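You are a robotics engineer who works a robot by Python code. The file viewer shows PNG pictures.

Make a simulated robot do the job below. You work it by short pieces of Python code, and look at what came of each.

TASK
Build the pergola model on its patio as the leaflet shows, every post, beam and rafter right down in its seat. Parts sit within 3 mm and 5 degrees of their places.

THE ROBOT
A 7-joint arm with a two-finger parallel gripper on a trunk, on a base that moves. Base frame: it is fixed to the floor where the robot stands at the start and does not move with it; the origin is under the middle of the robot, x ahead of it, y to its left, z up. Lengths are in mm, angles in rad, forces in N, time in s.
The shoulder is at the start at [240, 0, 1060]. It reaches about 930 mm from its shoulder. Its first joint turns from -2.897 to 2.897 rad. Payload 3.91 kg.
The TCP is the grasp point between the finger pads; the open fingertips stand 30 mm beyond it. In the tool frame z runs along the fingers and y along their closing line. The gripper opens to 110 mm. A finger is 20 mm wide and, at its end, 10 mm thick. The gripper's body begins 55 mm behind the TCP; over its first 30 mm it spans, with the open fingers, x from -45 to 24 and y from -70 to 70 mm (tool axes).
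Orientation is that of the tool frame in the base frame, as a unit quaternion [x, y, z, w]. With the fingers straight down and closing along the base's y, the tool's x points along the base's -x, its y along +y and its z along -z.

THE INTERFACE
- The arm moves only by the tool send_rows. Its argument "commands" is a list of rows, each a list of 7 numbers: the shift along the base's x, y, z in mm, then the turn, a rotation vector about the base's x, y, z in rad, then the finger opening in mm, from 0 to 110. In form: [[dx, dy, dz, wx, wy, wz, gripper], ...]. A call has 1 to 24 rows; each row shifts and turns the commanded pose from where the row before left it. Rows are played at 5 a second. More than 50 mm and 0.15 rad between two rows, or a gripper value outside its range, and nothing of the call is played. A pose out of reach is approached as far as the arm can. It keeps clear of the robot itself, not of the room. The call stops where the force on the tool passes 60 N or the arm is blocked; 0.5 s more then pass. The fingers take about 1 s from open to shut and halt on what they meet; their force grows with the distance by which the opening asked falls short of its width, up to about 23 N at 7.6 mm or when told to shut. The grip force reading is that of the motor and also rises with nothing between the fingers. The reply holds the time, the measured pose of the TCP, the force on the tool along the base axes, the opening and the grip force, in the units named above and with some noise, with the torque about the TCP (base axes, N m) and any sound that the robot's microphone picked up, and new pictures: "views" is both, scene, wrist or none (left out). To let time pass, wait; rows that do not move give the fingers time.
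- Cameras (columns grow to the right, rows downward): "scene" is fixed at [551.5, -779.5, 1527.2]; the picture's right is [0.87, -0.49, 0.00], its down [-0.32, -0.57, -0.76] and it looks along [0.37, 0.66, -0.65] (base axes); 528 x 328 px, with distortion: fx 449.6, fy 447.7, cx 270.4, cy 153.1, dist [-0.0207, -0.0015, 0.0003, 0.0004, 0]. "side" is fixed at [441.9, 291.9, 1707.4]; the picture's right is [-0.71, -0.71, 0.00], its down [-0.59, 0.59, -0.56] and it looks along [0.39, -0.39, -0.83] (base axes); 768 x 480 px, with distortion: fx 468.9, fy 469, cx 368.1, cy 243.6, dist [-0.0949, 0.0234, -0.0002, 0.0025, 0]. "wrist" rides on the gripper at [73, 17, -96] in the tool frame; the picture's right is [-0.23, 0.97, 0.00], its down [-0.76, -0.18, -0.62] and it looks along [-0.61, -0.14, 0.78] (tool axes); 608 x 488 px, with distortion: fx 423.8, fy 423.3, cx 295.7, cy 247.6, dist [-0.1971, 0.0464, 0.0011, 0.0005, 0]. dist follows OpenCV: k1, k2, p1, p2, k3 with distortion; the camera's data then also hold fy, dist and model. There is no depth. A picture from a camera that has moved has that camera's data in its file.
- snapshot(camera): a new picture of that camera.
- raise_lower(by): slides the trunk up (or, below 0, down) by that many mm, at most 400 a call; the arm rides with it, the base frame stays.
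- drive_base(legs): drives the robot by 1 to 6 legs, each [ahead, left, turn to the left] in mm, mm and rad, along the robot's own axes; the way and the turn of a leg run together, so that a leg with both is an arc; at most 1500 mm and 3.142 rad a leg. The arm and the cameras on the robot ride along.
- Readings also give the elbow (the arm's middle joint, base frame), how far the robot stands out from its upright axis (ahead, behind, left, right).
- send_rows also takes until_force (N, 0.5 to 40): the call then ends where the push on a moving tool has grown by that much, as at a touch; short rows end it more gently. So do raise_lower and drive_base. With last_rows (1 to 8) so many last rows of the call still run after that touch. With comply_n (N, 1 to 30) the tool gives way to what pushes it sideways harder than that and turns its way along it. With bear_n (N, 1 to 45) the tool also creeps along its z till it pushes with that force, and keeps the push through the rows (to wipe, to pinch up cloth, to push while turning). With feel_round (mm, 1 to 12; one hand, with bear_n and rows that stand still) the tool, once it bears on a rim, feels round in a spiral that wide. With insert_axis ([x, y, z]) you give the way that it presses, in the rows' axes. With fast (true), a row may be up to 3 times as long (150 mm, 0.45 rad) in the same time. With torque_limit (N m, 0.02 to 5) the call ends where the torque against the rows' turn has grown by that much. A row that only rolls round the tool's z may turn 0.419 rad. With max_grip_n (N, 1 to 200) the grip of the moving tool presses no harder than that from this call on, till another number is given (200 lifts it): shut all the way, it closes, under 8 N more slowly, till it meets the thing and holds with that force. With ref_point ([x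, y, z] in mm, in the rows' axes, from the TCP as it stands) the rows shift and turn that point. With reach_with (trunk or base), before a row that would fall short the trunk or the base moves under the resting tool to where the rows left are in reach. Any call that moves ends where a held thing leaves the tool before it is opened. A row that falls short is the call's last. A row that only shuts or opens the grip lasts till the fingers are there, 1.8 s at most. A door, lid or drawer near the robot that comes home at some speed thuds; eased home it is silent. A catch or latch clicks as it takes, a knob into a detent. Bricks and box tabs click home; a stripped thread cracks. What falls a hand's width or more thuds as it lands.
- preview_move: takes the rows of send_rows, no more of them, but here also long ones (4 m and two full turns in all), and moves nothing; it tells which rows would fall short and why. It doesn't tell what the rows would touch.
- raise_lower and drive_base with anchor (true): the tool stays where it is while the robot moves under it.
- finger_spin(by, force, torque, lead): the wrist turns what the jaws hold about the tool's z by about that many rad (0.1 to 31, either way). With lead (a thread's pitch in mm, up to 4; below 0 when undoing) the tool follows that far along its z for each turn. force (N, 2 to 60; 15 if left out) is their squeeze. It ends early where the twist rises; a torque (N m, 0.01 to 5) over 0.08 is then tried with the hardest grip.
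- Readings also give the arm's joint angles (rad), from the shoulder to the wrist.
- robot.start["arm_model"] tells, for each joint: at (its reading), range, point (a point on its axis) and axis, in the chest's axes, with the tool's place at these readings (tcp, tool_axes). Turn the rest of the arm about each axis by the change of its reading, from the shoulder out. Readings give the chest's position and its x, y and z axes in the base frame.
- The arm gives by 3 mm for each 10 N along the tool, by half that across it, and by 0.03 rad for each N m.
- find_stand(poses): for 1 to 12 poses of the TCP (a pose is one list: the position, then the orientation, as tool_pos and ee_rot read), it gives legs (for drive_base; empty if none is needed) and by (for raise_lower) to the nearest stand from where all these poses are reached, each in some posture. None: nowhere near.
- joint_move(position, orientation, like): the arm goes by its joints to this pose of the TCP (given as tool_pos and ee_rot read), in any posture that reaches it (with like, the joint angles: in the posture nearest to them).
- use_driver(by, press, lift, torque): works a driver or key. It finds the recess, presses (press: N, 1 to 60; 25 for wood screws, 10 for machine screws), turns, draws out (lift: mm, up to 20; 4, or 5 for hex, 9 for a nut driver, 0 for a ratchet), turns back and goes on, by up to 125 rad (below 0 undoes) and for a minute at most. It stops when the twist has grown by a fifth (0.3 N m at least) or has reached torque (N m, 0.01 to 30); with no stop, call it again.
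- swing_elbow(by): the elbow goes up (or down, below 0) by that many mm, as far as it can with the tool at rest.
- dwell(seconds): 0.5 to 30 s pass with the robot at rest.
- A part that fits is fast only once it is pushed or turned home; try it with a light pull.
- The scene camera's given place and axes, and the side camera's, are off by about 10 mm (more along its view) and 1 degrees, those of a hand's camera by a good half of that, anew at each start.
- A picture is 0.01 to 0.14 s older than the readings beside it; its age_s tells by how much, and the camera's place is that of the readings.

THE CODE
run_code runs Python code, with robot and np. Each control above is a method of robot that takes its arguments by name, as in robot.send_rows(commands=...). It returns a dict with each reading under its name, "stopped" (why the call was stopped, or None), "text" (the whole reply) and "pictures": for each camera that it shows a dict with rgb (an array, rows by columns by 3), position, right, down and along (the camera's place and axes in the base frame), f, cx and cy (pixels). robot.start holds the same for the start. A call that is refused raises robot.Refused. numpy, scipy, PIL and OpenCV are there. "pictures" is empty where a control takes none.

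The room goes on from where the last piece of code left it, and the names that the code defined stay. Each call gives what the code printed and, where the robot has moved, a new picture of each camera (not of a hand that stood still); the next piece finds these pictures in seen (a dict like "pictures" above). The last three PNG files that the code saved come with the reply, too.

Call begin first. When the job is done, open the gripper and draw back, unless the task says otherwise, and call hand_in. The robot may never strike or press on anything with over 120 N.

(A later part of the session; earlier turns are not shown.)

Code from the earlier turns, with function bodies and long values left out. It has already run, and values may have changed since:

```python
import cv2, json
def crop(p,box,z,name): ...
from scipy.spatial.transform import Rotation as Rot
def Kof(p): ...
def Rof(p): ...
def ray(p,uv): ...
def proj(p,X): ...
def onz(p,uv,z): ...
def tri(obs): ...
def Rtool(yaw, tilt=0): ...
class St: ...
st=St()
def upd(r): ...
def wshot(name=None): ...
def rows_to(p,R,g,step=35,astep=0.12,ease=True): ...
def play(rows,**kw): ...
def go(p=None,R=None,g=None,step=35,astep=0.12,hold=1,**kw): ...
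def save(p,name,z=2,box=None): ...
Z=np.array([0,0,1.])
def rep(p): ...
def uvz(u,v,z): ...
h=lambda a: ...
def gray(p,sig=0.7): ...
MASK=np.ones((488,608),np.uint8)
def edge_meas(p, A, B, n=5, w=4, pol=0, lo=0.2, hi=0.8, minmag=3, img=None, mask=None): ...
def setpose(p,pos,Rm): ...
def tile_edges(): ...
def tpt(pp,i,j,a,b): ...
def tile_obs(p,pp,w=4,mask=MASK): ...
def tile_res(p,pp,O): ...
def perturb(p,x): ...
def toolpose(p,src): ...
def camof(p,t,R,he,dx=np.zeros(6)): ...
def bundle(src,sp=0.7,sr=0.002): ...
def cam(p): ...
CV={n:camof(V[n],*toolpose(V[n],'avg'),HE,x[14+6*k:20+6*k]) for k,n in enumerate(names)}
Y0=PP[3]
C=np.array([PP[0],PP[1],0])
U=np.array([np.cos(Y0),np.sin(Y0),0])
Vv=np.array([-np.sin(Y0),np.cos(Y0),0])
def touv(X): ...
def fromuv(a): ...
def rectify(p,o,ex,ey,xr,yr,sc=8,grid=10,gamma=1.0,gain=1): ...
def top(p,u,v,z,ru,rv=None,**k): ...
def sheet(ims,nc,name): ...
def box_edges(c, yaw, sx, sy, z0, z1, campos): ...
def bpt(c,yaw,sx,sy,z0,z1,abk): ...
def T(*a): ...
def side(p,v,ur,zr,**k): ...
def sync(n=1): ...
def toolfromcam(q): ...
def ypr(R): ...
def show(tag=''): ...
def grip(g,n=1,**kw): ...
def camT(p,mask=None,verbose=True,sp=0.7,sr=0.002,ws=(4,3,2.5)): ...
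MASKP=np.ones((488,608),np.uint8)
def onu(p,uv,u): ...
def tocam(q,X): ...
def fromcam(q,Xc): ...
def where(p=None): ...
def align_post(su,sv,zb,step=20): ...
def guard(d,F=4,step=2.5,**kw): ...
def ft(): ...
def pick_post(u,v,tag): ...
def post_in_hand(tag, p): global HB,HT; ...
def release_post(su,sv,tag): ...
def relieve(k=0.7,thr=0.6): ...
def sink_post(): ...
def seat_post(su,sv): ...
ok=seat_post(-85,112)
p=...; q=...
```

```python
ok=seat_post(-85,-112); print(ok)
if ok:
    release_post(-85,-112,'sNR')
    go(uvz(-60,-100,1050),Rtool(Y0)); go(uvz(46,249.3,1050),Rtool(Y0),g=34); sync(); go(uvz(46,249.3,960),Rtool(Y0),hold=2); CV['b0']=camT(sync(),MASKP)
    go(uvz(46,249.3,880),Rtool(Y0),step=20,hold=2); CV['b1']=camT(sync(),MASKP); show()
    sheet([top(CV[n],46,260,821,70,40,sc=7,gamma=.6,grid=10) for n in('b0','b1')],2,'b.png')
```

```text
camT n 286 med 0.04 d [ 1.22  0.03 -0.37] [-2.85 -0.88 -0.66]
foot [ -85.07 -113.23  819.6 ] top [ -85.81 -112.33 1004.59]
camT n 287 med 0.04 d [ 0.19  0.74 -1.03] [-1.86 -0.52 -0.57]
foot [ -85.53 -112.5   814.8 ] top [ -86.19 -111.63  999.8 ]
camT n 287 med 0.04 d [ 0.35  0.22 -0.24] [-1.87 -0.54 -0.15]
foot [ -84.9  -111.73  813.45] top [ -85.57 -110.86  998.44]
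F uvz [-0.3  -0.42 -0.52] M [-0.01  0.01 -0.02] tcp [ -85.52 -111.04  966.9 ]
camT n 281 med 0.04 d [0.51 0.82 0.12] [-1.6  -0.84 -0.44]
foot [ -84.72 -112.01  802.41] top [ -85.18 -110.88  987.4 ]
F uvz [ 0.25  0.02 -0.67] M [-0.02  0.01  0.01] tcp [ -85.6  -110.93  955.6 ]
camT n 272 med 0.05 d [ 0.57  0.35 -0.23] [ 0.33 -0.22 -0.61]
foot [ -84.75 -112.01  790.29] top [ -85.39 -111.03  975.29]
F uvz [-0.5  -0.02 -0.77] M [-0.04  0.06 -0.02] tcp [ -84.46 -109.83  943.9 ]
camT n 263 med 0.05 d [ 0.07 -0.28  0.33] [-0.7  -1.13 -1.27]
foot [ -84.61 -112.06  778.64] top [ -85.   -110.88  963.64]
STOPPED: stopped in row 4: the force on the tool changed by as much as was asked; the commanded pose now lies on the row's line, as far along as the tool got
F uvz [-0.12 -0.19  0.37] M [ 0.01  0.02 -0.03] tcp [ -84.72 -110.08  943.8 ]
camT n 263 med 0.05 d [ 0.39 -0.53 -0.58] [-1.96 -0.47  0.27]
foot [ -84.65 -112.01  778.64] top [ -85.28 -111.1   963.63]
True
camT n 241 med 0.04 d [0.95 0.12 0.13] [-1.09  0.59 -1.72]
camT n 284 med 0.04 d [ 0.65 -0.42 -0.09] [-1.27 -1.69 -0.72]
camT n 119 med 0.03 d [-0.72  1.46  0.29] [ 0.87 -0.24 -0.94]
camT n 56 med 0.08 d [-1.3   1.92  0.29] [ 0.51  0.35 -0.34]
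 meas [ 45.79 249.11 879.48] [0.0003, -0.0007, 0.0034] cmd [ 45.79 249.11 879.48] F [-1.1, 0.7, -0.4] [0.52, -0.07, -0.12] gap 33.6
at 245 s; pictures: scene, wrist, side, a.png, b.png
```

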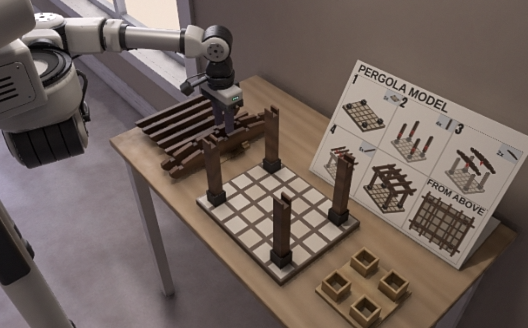

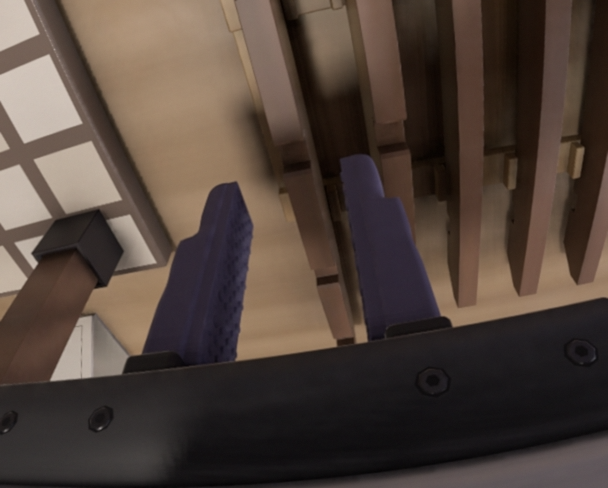

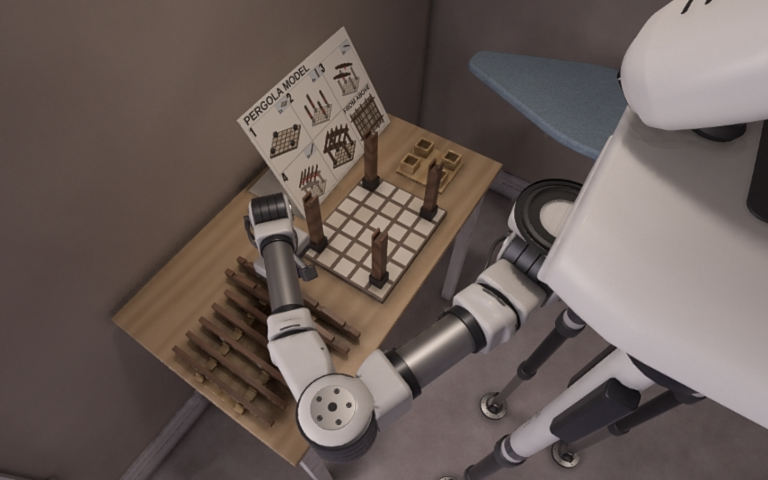

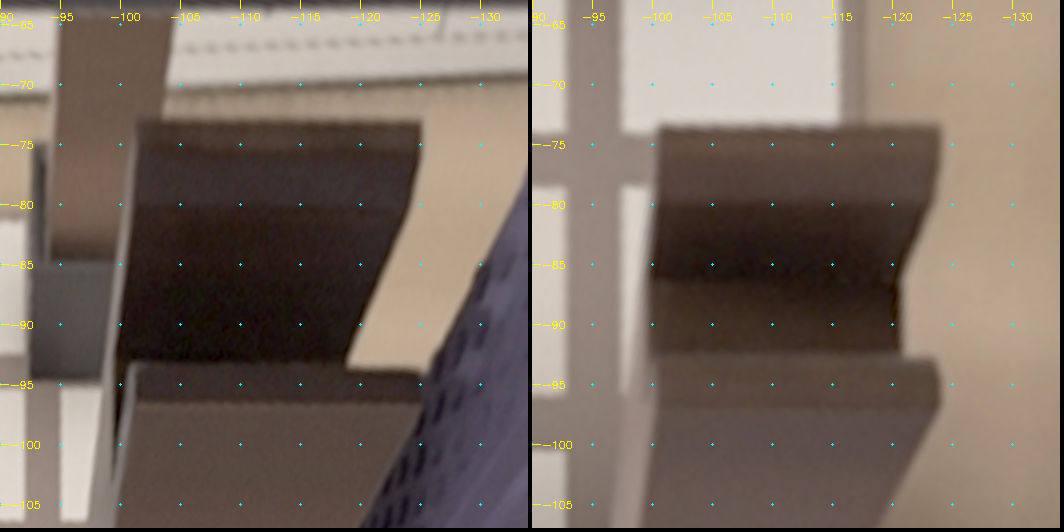

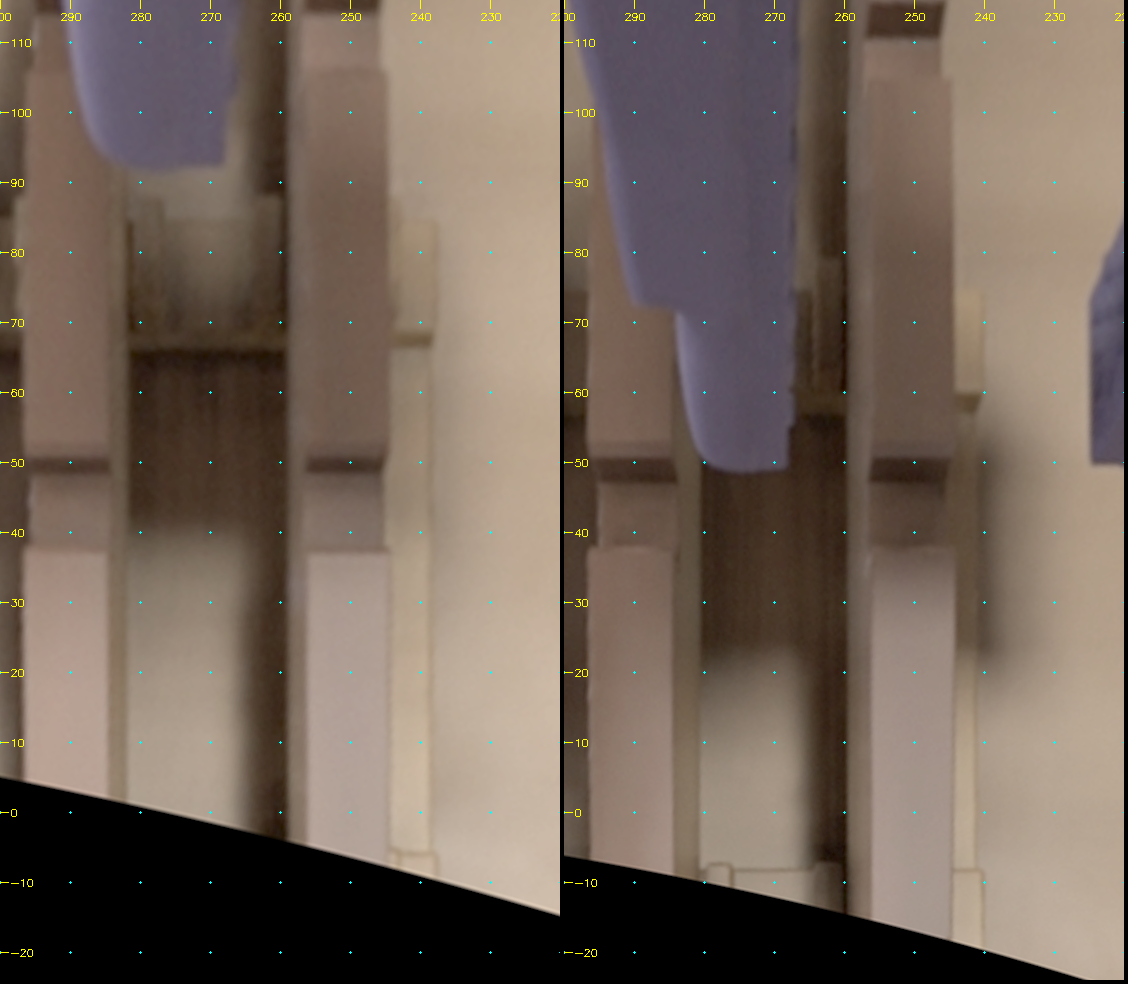

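```python
def fine(u,v,z,R=None,mask=None,step=10,**kw):
    # move so that the tile-referenced TCP lands at (u,v,z)
    q=camT(wshot(),MASKP if mask is None else mask); t,Rm=toolfromcam(q)
    dR=(R*Rm.inv()) if R is not None else Rot.identity()
    return go(st.cp+uvz(u,v,z)-t,dR*st.cR,step=step,**kw)
fine(45,250.3,860,Rtool(Y0),hold=2); CV['b2']=camT(wshot(),MASKP); print(touv(toolfromcam(CV['b2'])[0]))
grip(30); go(st.cp-Z*47,step=8,until_force=5); CV['b3']=camT(show(),MASKP); print(st.r['elbow'])
r=grip(0,3); CV['b4']=camT(show(),MASKP); ft()
sheet([top(CV[n],25,250,821.5,50,25,sc=9,gamma=.6,grid=5) for n in('b2','b3','b4')],3,'b.png')
```

```text
camT n 56 med 0.07 d [-1.34  1.88  0.28] [ 0.77 -0.04 -0.6 ]
camT n 43 med 0.06 d [-0.75  0.69 -0.46] [0.63 1.14 0.86]
[ 45.27 250.22 859.98]
 meas [ 45.93 247.86 813.67] [0.0004, 0.0004, 0.0027] cmd [ 45.93 248.17 812.72] F [-0.3, 0.5, -0.4] None gap 30.0
few tiles 13
[569.3, 222.9, 1087.1]
 meas [ 46.   248.02 813.66] [-0.0001, 0.0006, -0.0002] cmd [ 45.93 248.17 812.72] F [0.1, -0.2, 0.6] [-0.12, 0.4, 0.08] gap 11.9
few tiles 13
F uvz [0.19 0.8  0.27] M [ 0.07  0.06 -0.06] tcp [ 45.7  247.87 814.4 ]
at 252 s; pictures: scene, wrist, side, b.png
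```

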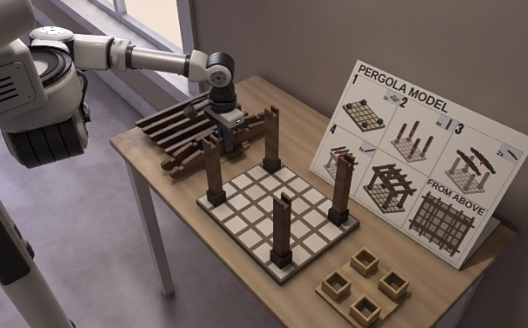

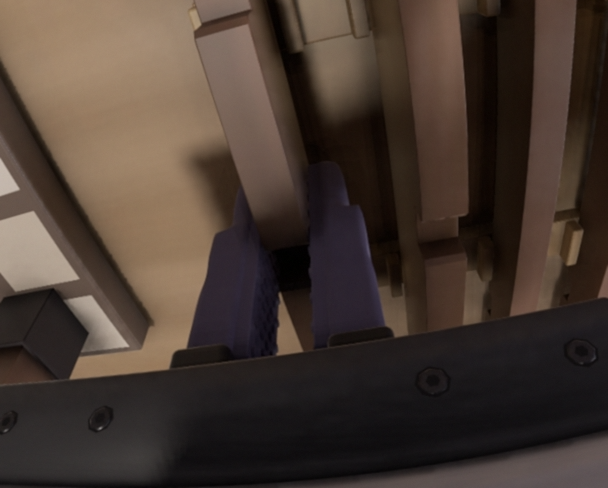

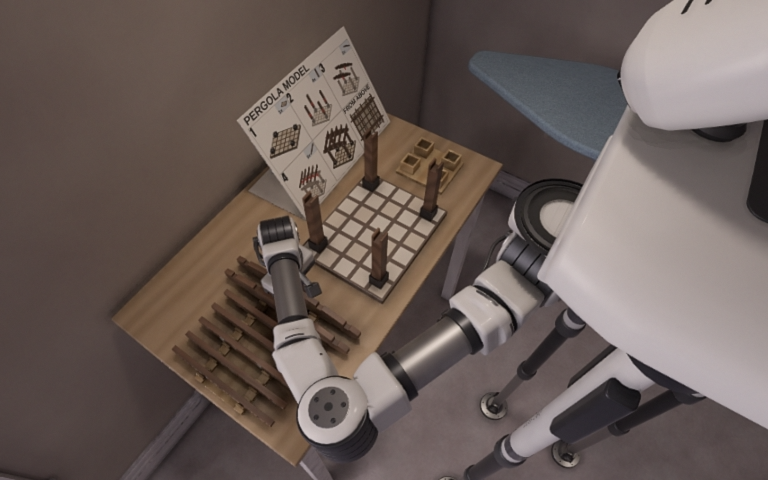

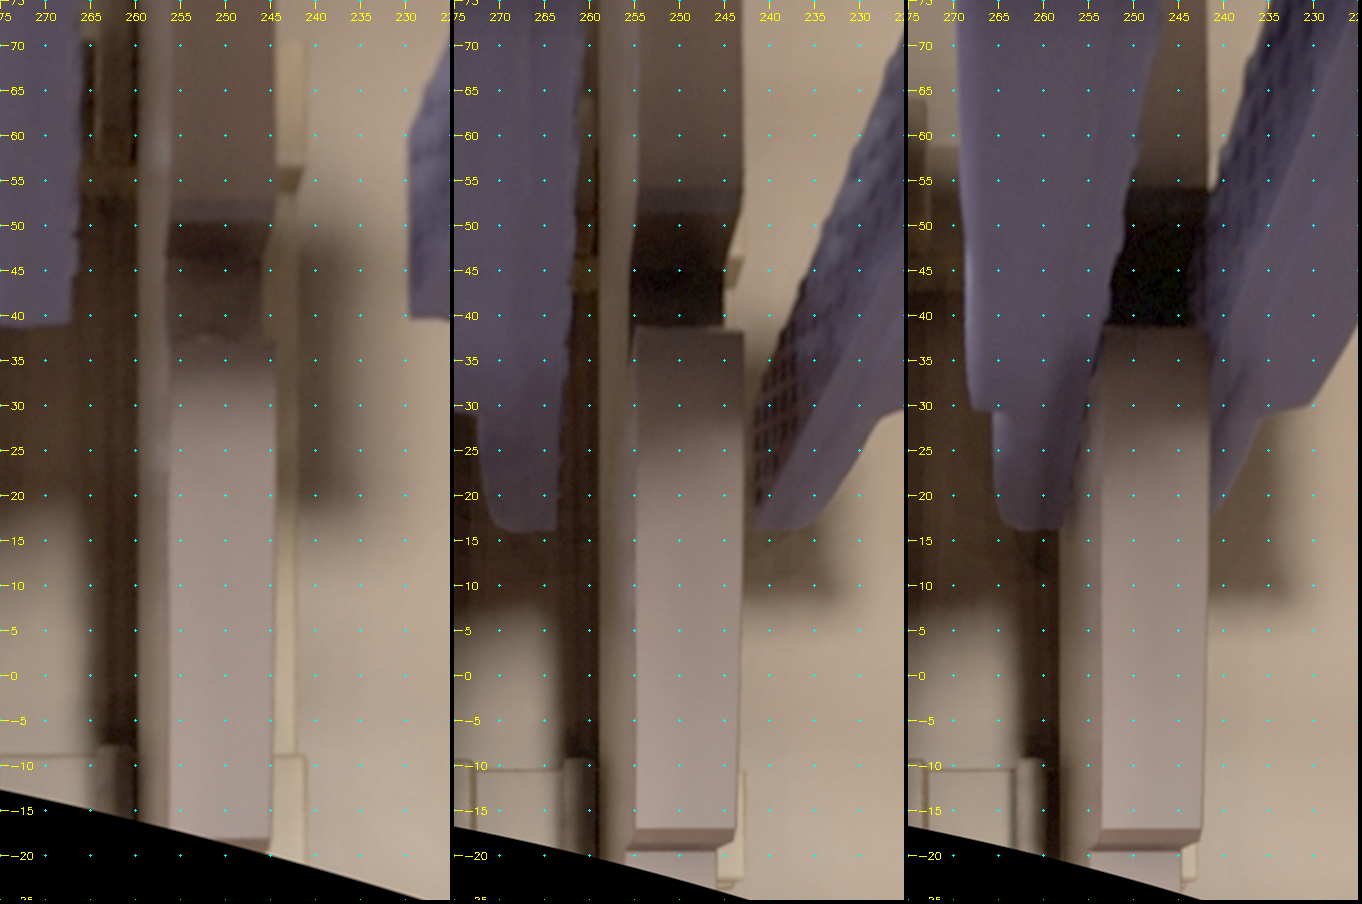

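```python
def set_part(q,u,v,z,yaw=0):
    global PO,PR
    PO=tocam(q,uvz(u,v,z)); PR=Rof(q)@Rot.from_rotvec([0,0,Y0+yaw]).as_matrix()
MASKB=np.ones((488,608),np.uint8)
cv2.fillPoly(MASKB,[np.array([(0,375),(165,345),(205,235),(228,205),(185,20),(185,0),(275,0),(310,155),(348,155),(368,205),(398,322),(608,290),(608,488),(0,488)])],0)
def part(yaw,verbose=True):
    q=camT(wshot(),MASKB,verbose); O=fromcam(q,PO); R=Rot.from_matrix(Rof(q).T@PR)
    e=(Rot.from_rotvec([0,0,Y0+yaw])*R.inv()); w=-e.as_rotvec()
    print('part',touv(O),'err rot uvz mrad',np.array([w@U,w@Vv,w[2]])*1e3); return q,O,e
def align_part(u,v,z,yaw,step=15,rot=True,**kw):
    q,O,e=part(yaw); t,_=toolfromcam(q)
    if not rot: e=Rot.identity()
    go(st.cp+uvz(u,v,z)+e.apply(t-O)-t,e*st.cR,step=step,hold=2,**kw)
set_part(CV['b4'],46.2,247.7,770.5)
go(st.cp+Z*25,step=4,until_force=8); ft(); go(uvz(46,248,1055),step=25); ft()
go(uvz(10,120,1055),Rtool(Y0+np.pi/4),astep=0.1); go(uvz(40,0,1055),Rtool(Y0+np.pi/2),astep=0.1,hold=2)
align_part(85,0,1000,np.pi/2); align_part(85,0,975,np.pi/2,step=8); q,O,e=part(np.pi/2)
im=rectify(q,C+Z*(O[2]+51),U,Vv,(60,110),(50,-70),sc=8,gamma=.6,grid=5); sheet([im],1,'a.png')
```

```text
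F uvz [ 0.52 -0.28 -0.71] M [0.   0.02 0.  ] tcp [ 46.68 247.67 838.7 ]
F uvz [ 0.47 -0.03 -1.01] M [-0.02  0.02  0.01] tcp [  46.41  247.32 1055.3 ]
camT n 159 med 0.04 d [-0.3   0.26 -0.49] [ 0.66  0.1  -0.44]
part [  39.37    1.86 1012.1 ] err rot uvz mrad [ 2.37 -1.42  1.23]
camT n 209 med 0.05 d [-0.55  0.58  0.26] [ 3.84 -0.74  0.32]
part [  85.45    0.27 1000.02] err rot uvz mrad [-2.05  5.43 -0.49]
camT n 207 med 0.05 d [-0.19  0.43 -0.53] [ 1.83 -0.41 -0.79]
part [ 84.99   0.28 975.33] err rot uvz mrad [ 3.39 -0.03 -0.19]
at 268 s; pictures: scene, wrist, side, a.png
```

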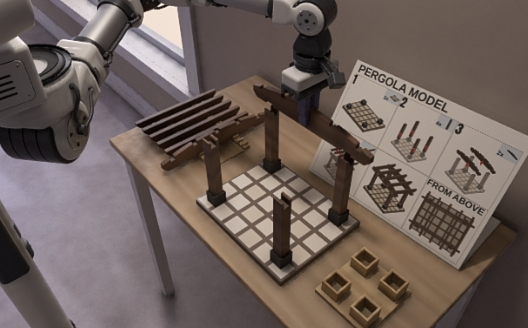

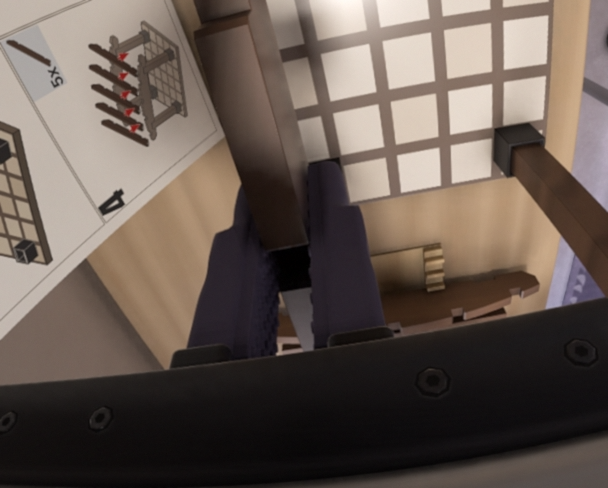

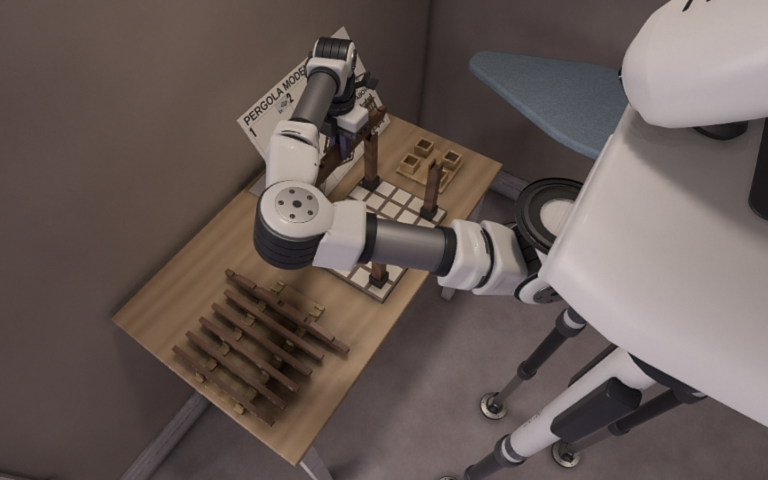

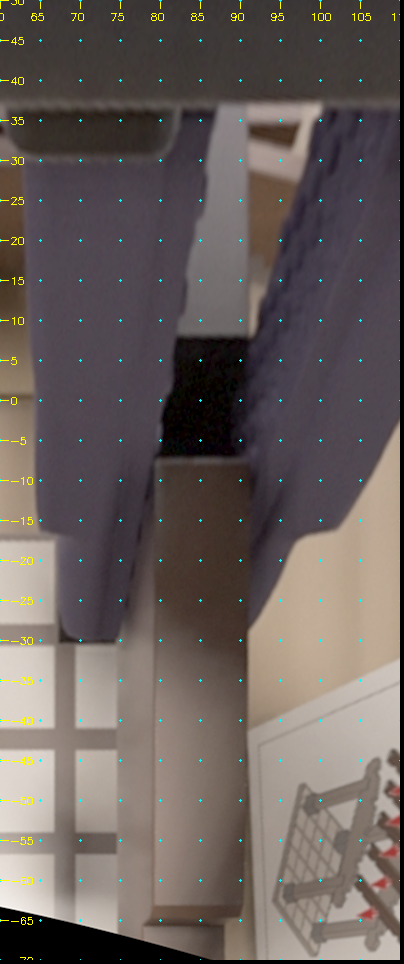

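```python
def scene_crop(name,box=(180,60,400,290),z=5):
    p=robot.snapshot(camera='scene')['pictures']['scene']; crop(p,box,z,name); return p
align_part(85.1,0,967,np.pi/2,step=4); q,O,e=part(np.pi/2)
go(st.cp+uvz(85.1,0,966)-O); q,O,e=part(np.pi/2); ft()
r=guard(-Z*12,F=5,step=1.2); ft(); q,O,e=part(np.pi/2)
scene_crop('a.png',(240,60,400,230),7)
```

```text
camT n 207 med 0.05 d [-0.21  0.44 -0.52] [ 1.81 -0.45 -0.82]
part [ 84.98   0.28 975.33] err rot uvz mrad [ 3.36 -0.06 -0.22]
camT n 212 med 0.05 d [-0.65  0.54 -0.34] [ 1.29 -1.   -0.09]
part [ 85.6   -0.61 966.89] err rot uvz mrad [-1.62 -6.19  0.06]
camT n 210 med 0.05 d [-1.02  0.63 -0.71] [ 0.98 -0.92 -1.21]
part [ 84.94   0.06 965.85] err rot uvz mrad [-1.73 -6.1   0.12]
F uvz [-0.2   0.23 -1.16] M [-0.02  0.01  0.  ] tcp [  85.23   -1.2  1009.6 ]
F uvz [ 0.04  0.04 -0.78] M [-0.03  0.03 -0.02] tcp [ 85.33  -0.71 996.8 ]
camT n 208 med 0.04 d [-0.73  0.24 -0.06] [ 0.9  -0.3  -0.76]
part [ 84.58   0.42 953.72] err rot uvz mrad [-1.58 -6.32 -0.03]
at 274 s; pictures: scene, wrist, side, a.png
```

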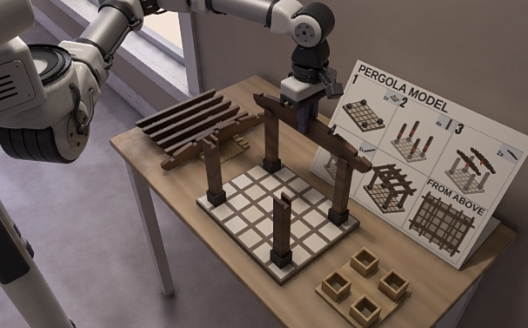

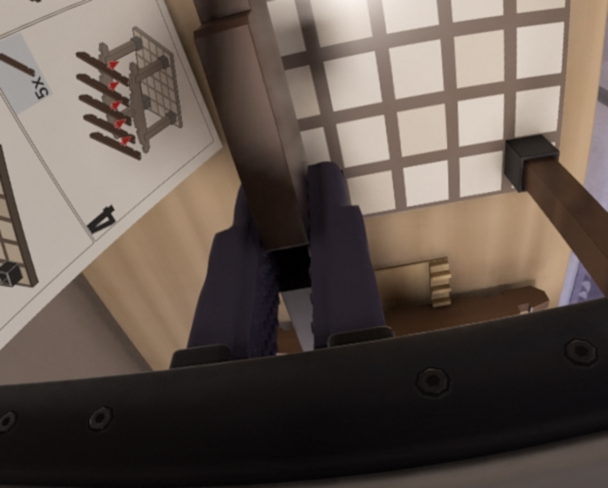

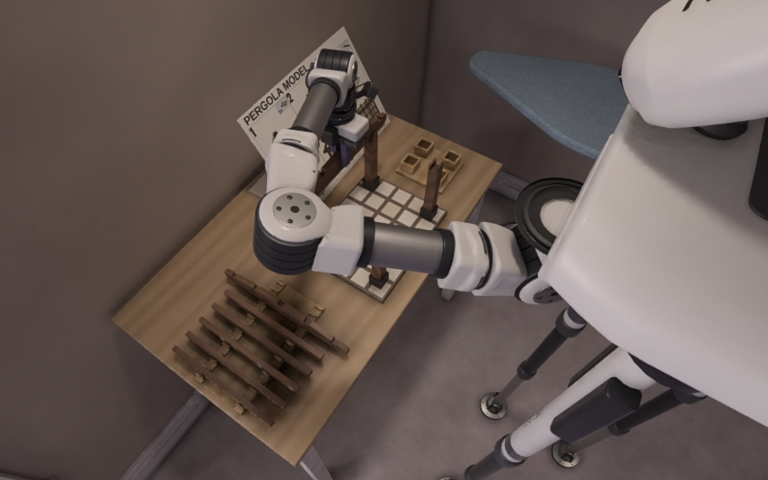

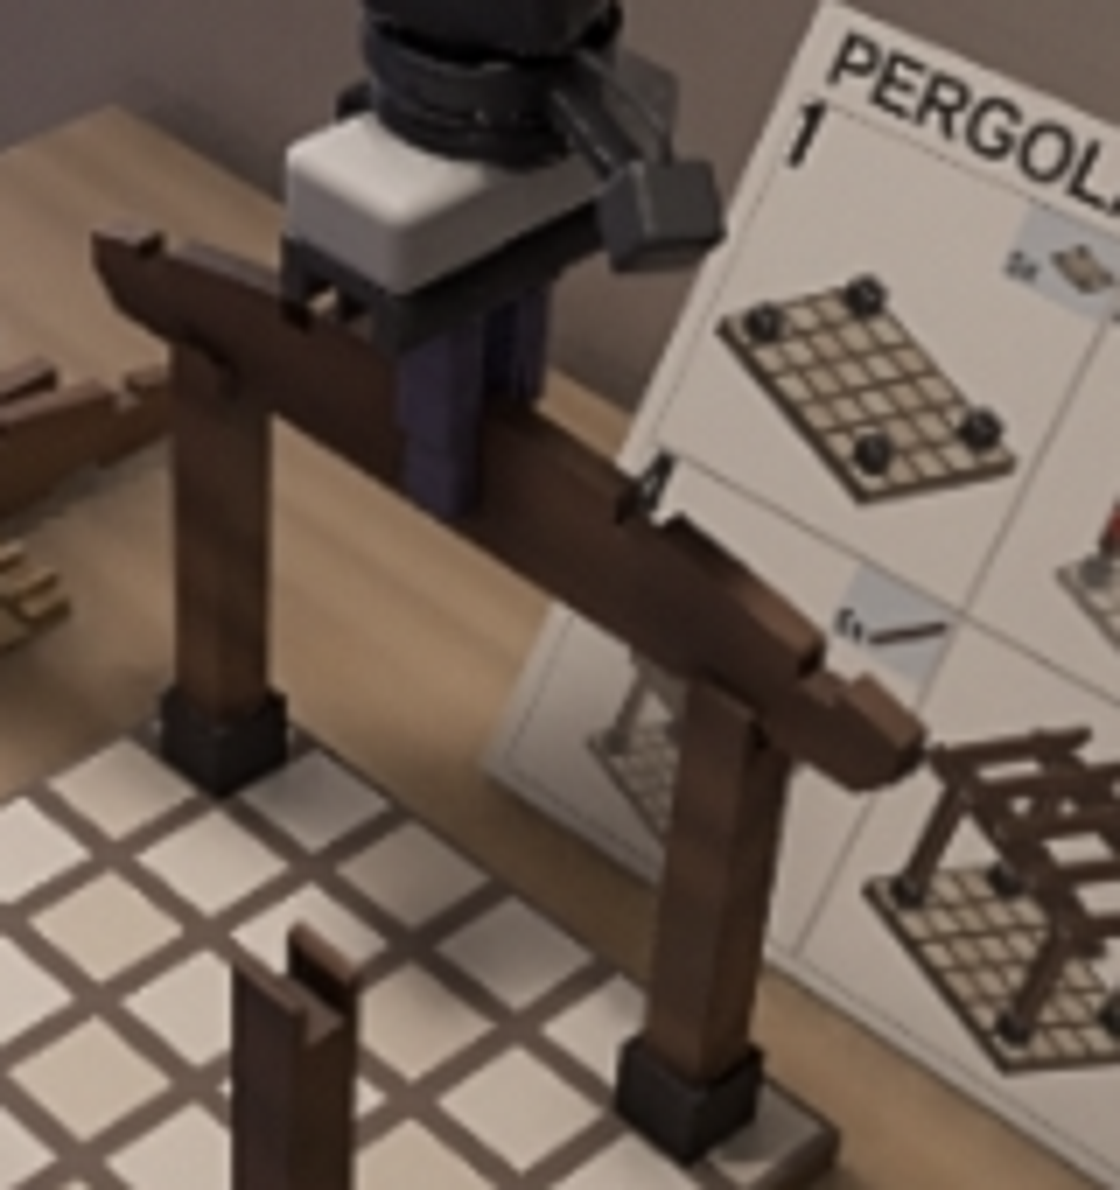

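```python
go(st.cp+uvz(85,0,950)-O,step=1.5,until_force=5); q,O,e=part(np.pi/2); ft()
r=guard(-Z*13,F=5,step=1); print(r['force'],r['wrist_torque']); ft(); q,O,e=part(np.pi/2)
scene_crop('a.png',(240,60,400,230),7)
```

```text
camT n 206 med 0.04 d [-0.    0.16 -0.22] [ 0.71 -1.83 -0.16]
part [ 84.75   0.36 949.24] err rot uvz mrad [-1.94 -6.51 -0.3 ]
F uvz [-0.12  0.06 -0.85] M [0.01 0.01 0.  ] tcp [ 84.9   -0.32 993.4 ]
STOPPED: stopped in row 12: the force on the tool changed by as much as was asked; the commanded pose now lies on the row's line, as far along as the tool got
[0.3, 0.3, 0.8] [0.02, -0.01, 0.02]
F uvz [-0.25 -0.01  0.1 ] M [ 0.05 -0.03 -0.02] tcp [ 85.21  -0.79 984.8 ]
camT n 207 med 0.04 d [-0.45  0.25  0.49] [ 1.22  1.13 -0.02]
part [ 84.76   0.19 941.78] err rot uvz mrad [ 1.53 -2.19 -0.44]
at 280 s; pictures: scene, wrist, side, a.png
```

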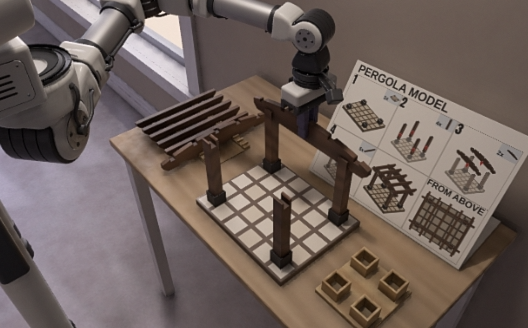

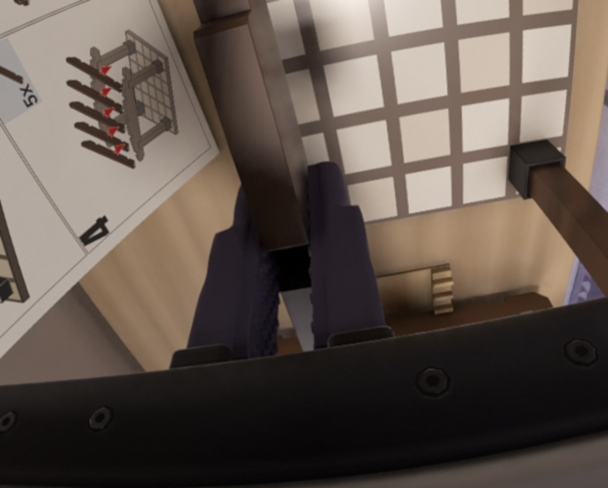

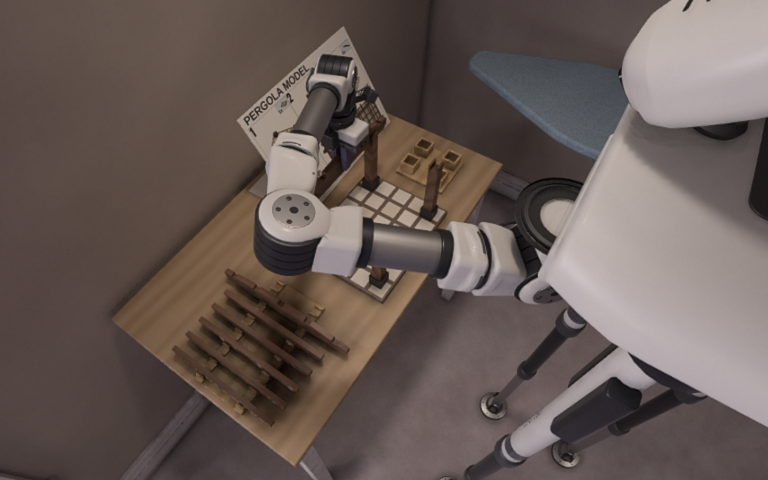

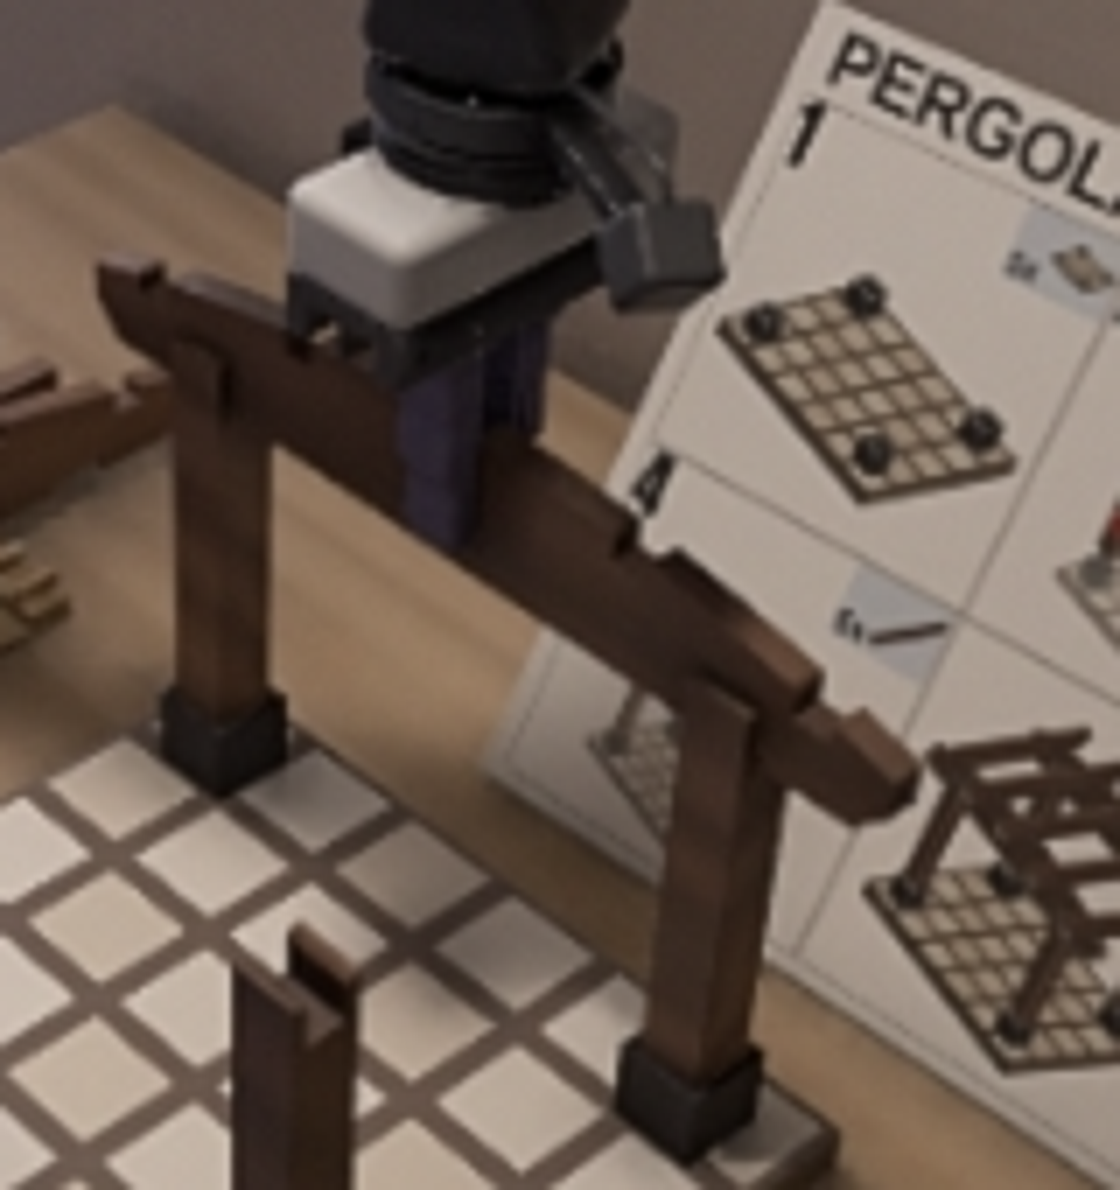

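```python
r=guard(-Z*6,F=8,step=1); ft(); q,O,e=part(np.pi/2)
grip(36,2); go(st.cp+Z*75,step=15); go(uvz(20,0,1070),Rtool(Y0+np.pi/4)); go(uvz(-30,0,1070),Rtool(Y0),g=110); go(uvz(-60,0,1040),Rtool(Y0,0.25),hold=2); CV['v0']=camT(wshot(),MASK)
sheet([rectify(CV['v0'],C+U*79,Vv,Z,(180,-180),(1010,910),sc=4,gamma=.6)],1,'a.png')
```

```text
STOPPED: stopped in row 6: the force on the tool changed by as much as was asked; the commanded pose now lies on the row's line, as far along as the tool got
F uvz [0.64 0.27 0.38] M [0.   0.   0.02] tcp [ 85.19  -0.89 984.8 ]
camT n 208 med 0.04 d [-0.46  0.27  0.5 ] [1.19 1.04 0.02]
part [ 84.75   0.11 941.78] err rot uvz mrad [ 1.48 -2.27 -0.4 ]
camT n 268 med 0.04 d [ 0.17 -0.07 -0.67] [ 1.46  0.66 -0.39]
at 292 s; pictures: scene, wrist, side, a.png
```

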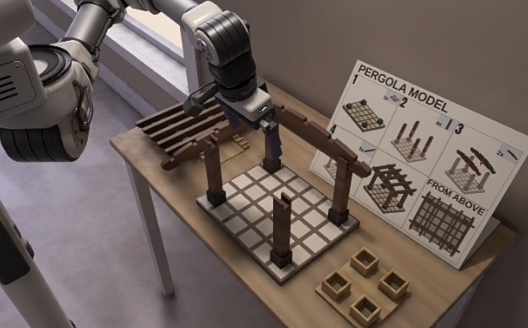

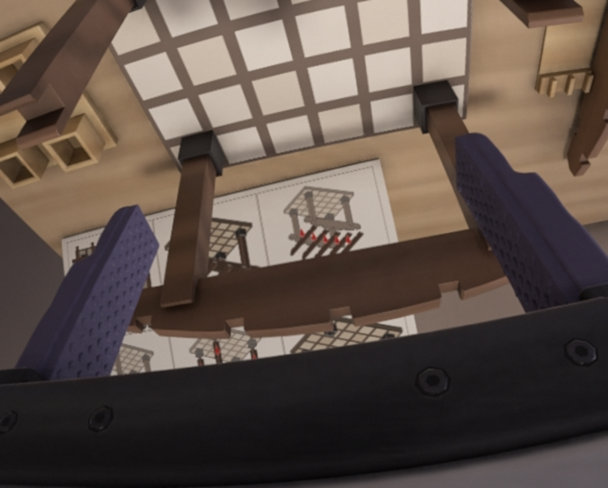

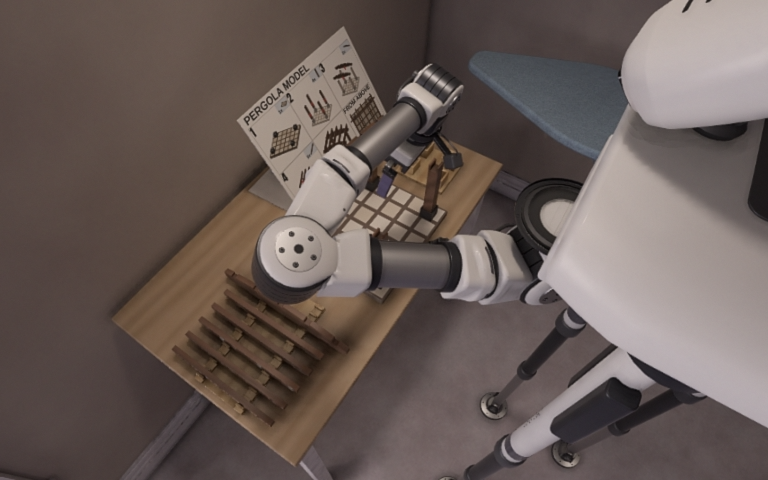

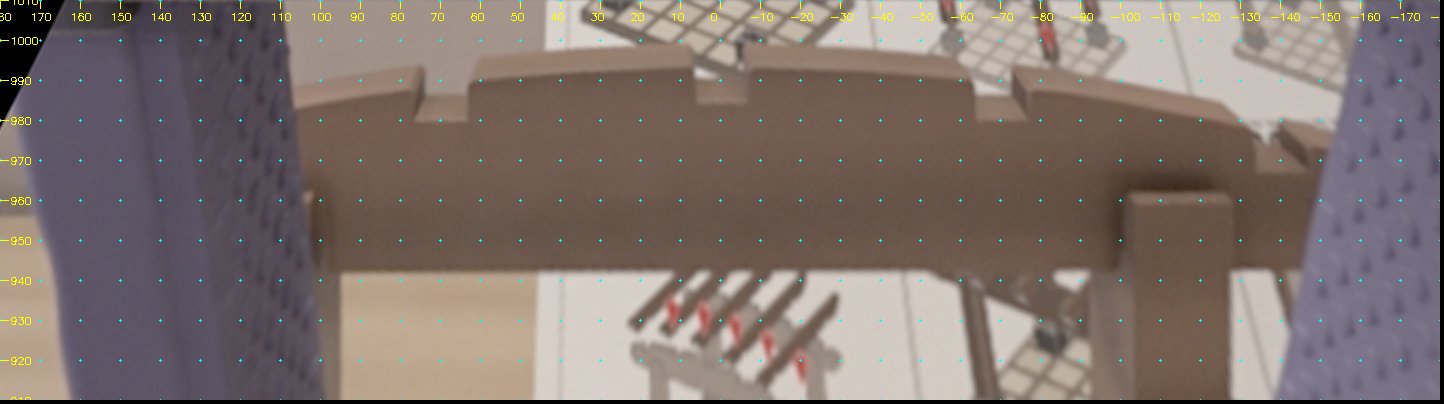

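```python
go(uvz(-30,0,1075),Rtool(Y0),g=30); go(uvz(46,289,1075)); sync(); go(uvz(46,289,930),Rtool(Y0),hold=2); CV['d0']=camT(sync(),MASKP)
go(uvz(46,289,862),Rtool(Y0),step=20,hold=2); CV['d1']=cam(sync()); show()
sheet([top(CV[n],35,289,821.5,50,25,sc=9,gamma=.6,grid=5) for n in('d0','d1')],3,'b.png')
```

```text
camT n 53 med 0.04 d [-1.22  1.2  -0.58] [ 2.04  1.29 -1.41]
 meas [ 45.28 287.74 861.78] [0.0034, -0.0043, 0.0022] cmd [ 45.28 287.74 861.78] F [-0.3, -0.2, -0.1] [0.18, 0.12, -0.04] gap 30.1
at 300 s; pictures: scene, wrist, side, b.png
```

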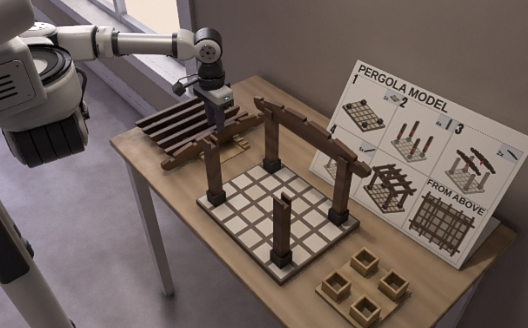

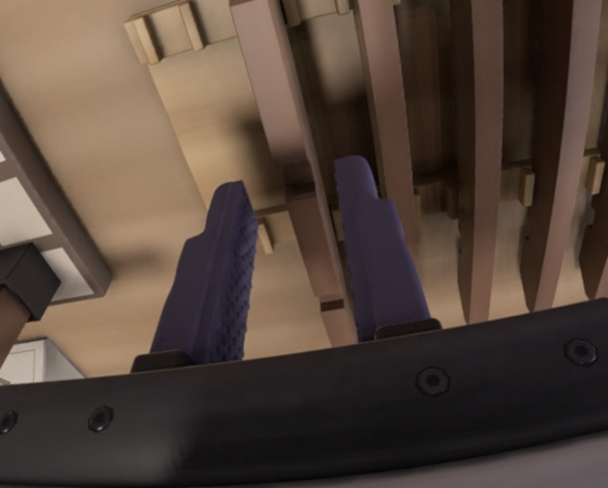

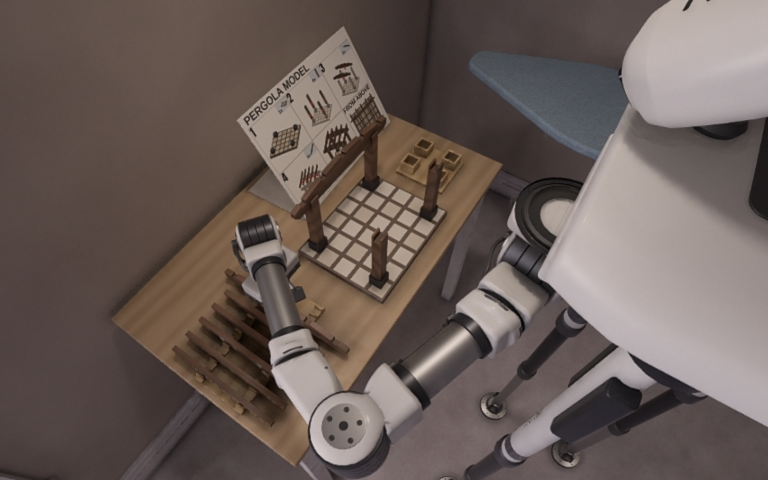

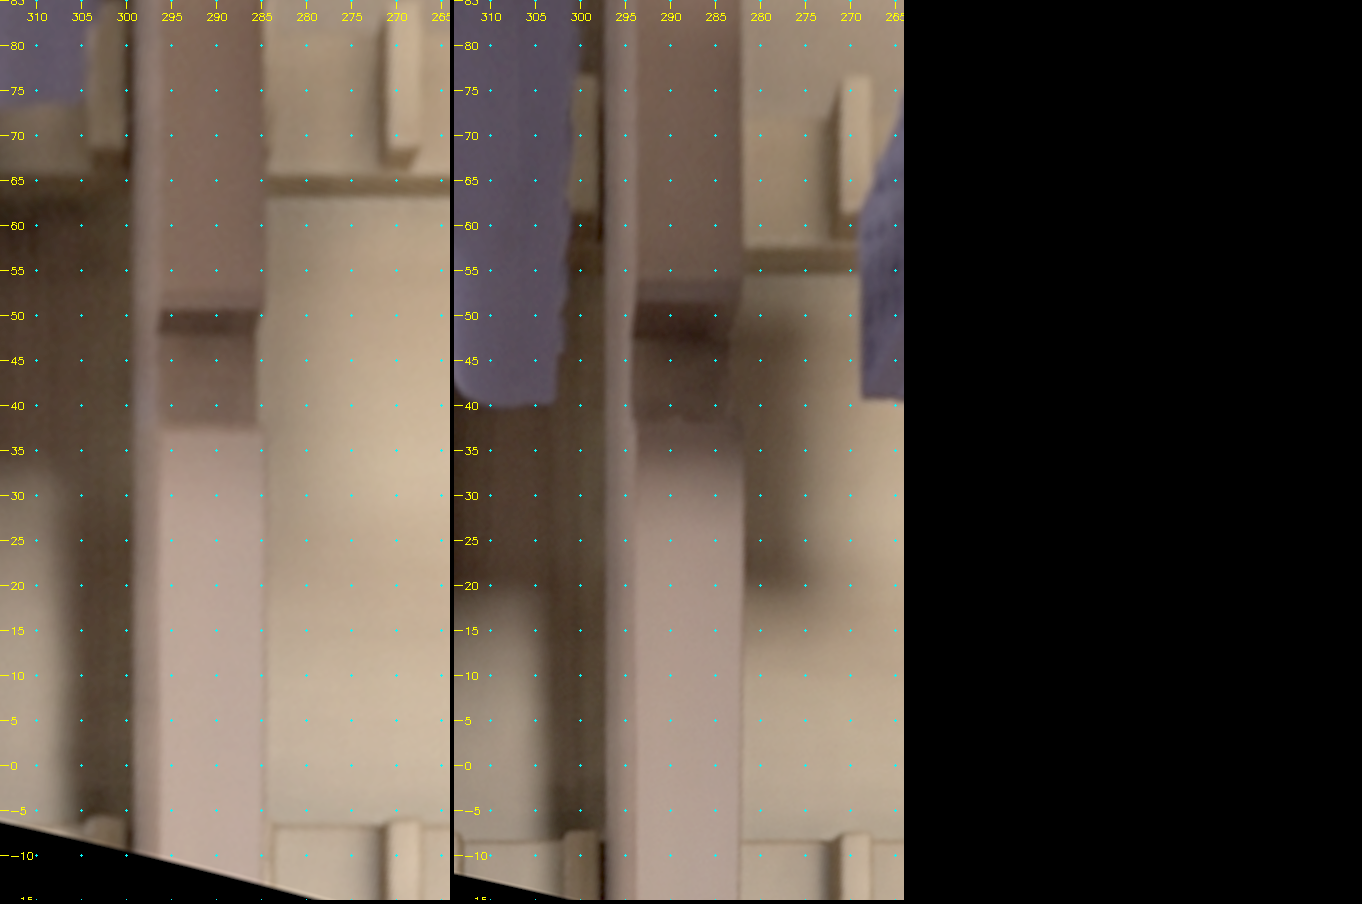

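```python
go(uvz(46,288.4,850),Rtool(Y0),hold=2); show()
go(uvz(46,288.4,813),step=8,until_force=5); CV['d3']=cam(show()); print(st.r['elbow'])
r=grip(0,3); CV['d4']=cam(show()); ft()
sheet([top(CV['b4'],20,248,821.5,45,15,sc=11,gamma=.6,grid=5)]+[top(CV[n],20,288,821.5,45,15,sc=11,gamma=.6,grid=5) for n in('d3','d4')],3,'b.png')
```

```text
meas [ 45.76 290.36 849.06] [0.0034, -0.0034, -0.0074] cmd [ 46.  288.4 850. ] F [-0.1, 0.1, -0.4] [-0.25, 0.23, -0.23] gap 30.1
 meas [ 45.62 289.6  811.97] [0.0032, -0.0025, -0.008] cmd [ 46.  288.4 813. ] F [0.0, 0.6, -0.4] None gap 30.1
[542.6, 221.4, 1076.2]
 meas [ 45.66 289.57 811.97] [0.0029, -0.0024, -0.0079] cmd [ 46.  288.4 813. ] F [-0.5, -0.1, 1.0] [0.06, -0.06, 0.16] gap 11.7
F uvz [-0.14 -0.55  0.05] M [-0.01 -0.02 -0.01] tcp [ 45.65 290.01 812.1 ]
at 305 s; pictures: scene, wrist, side, b.png
```

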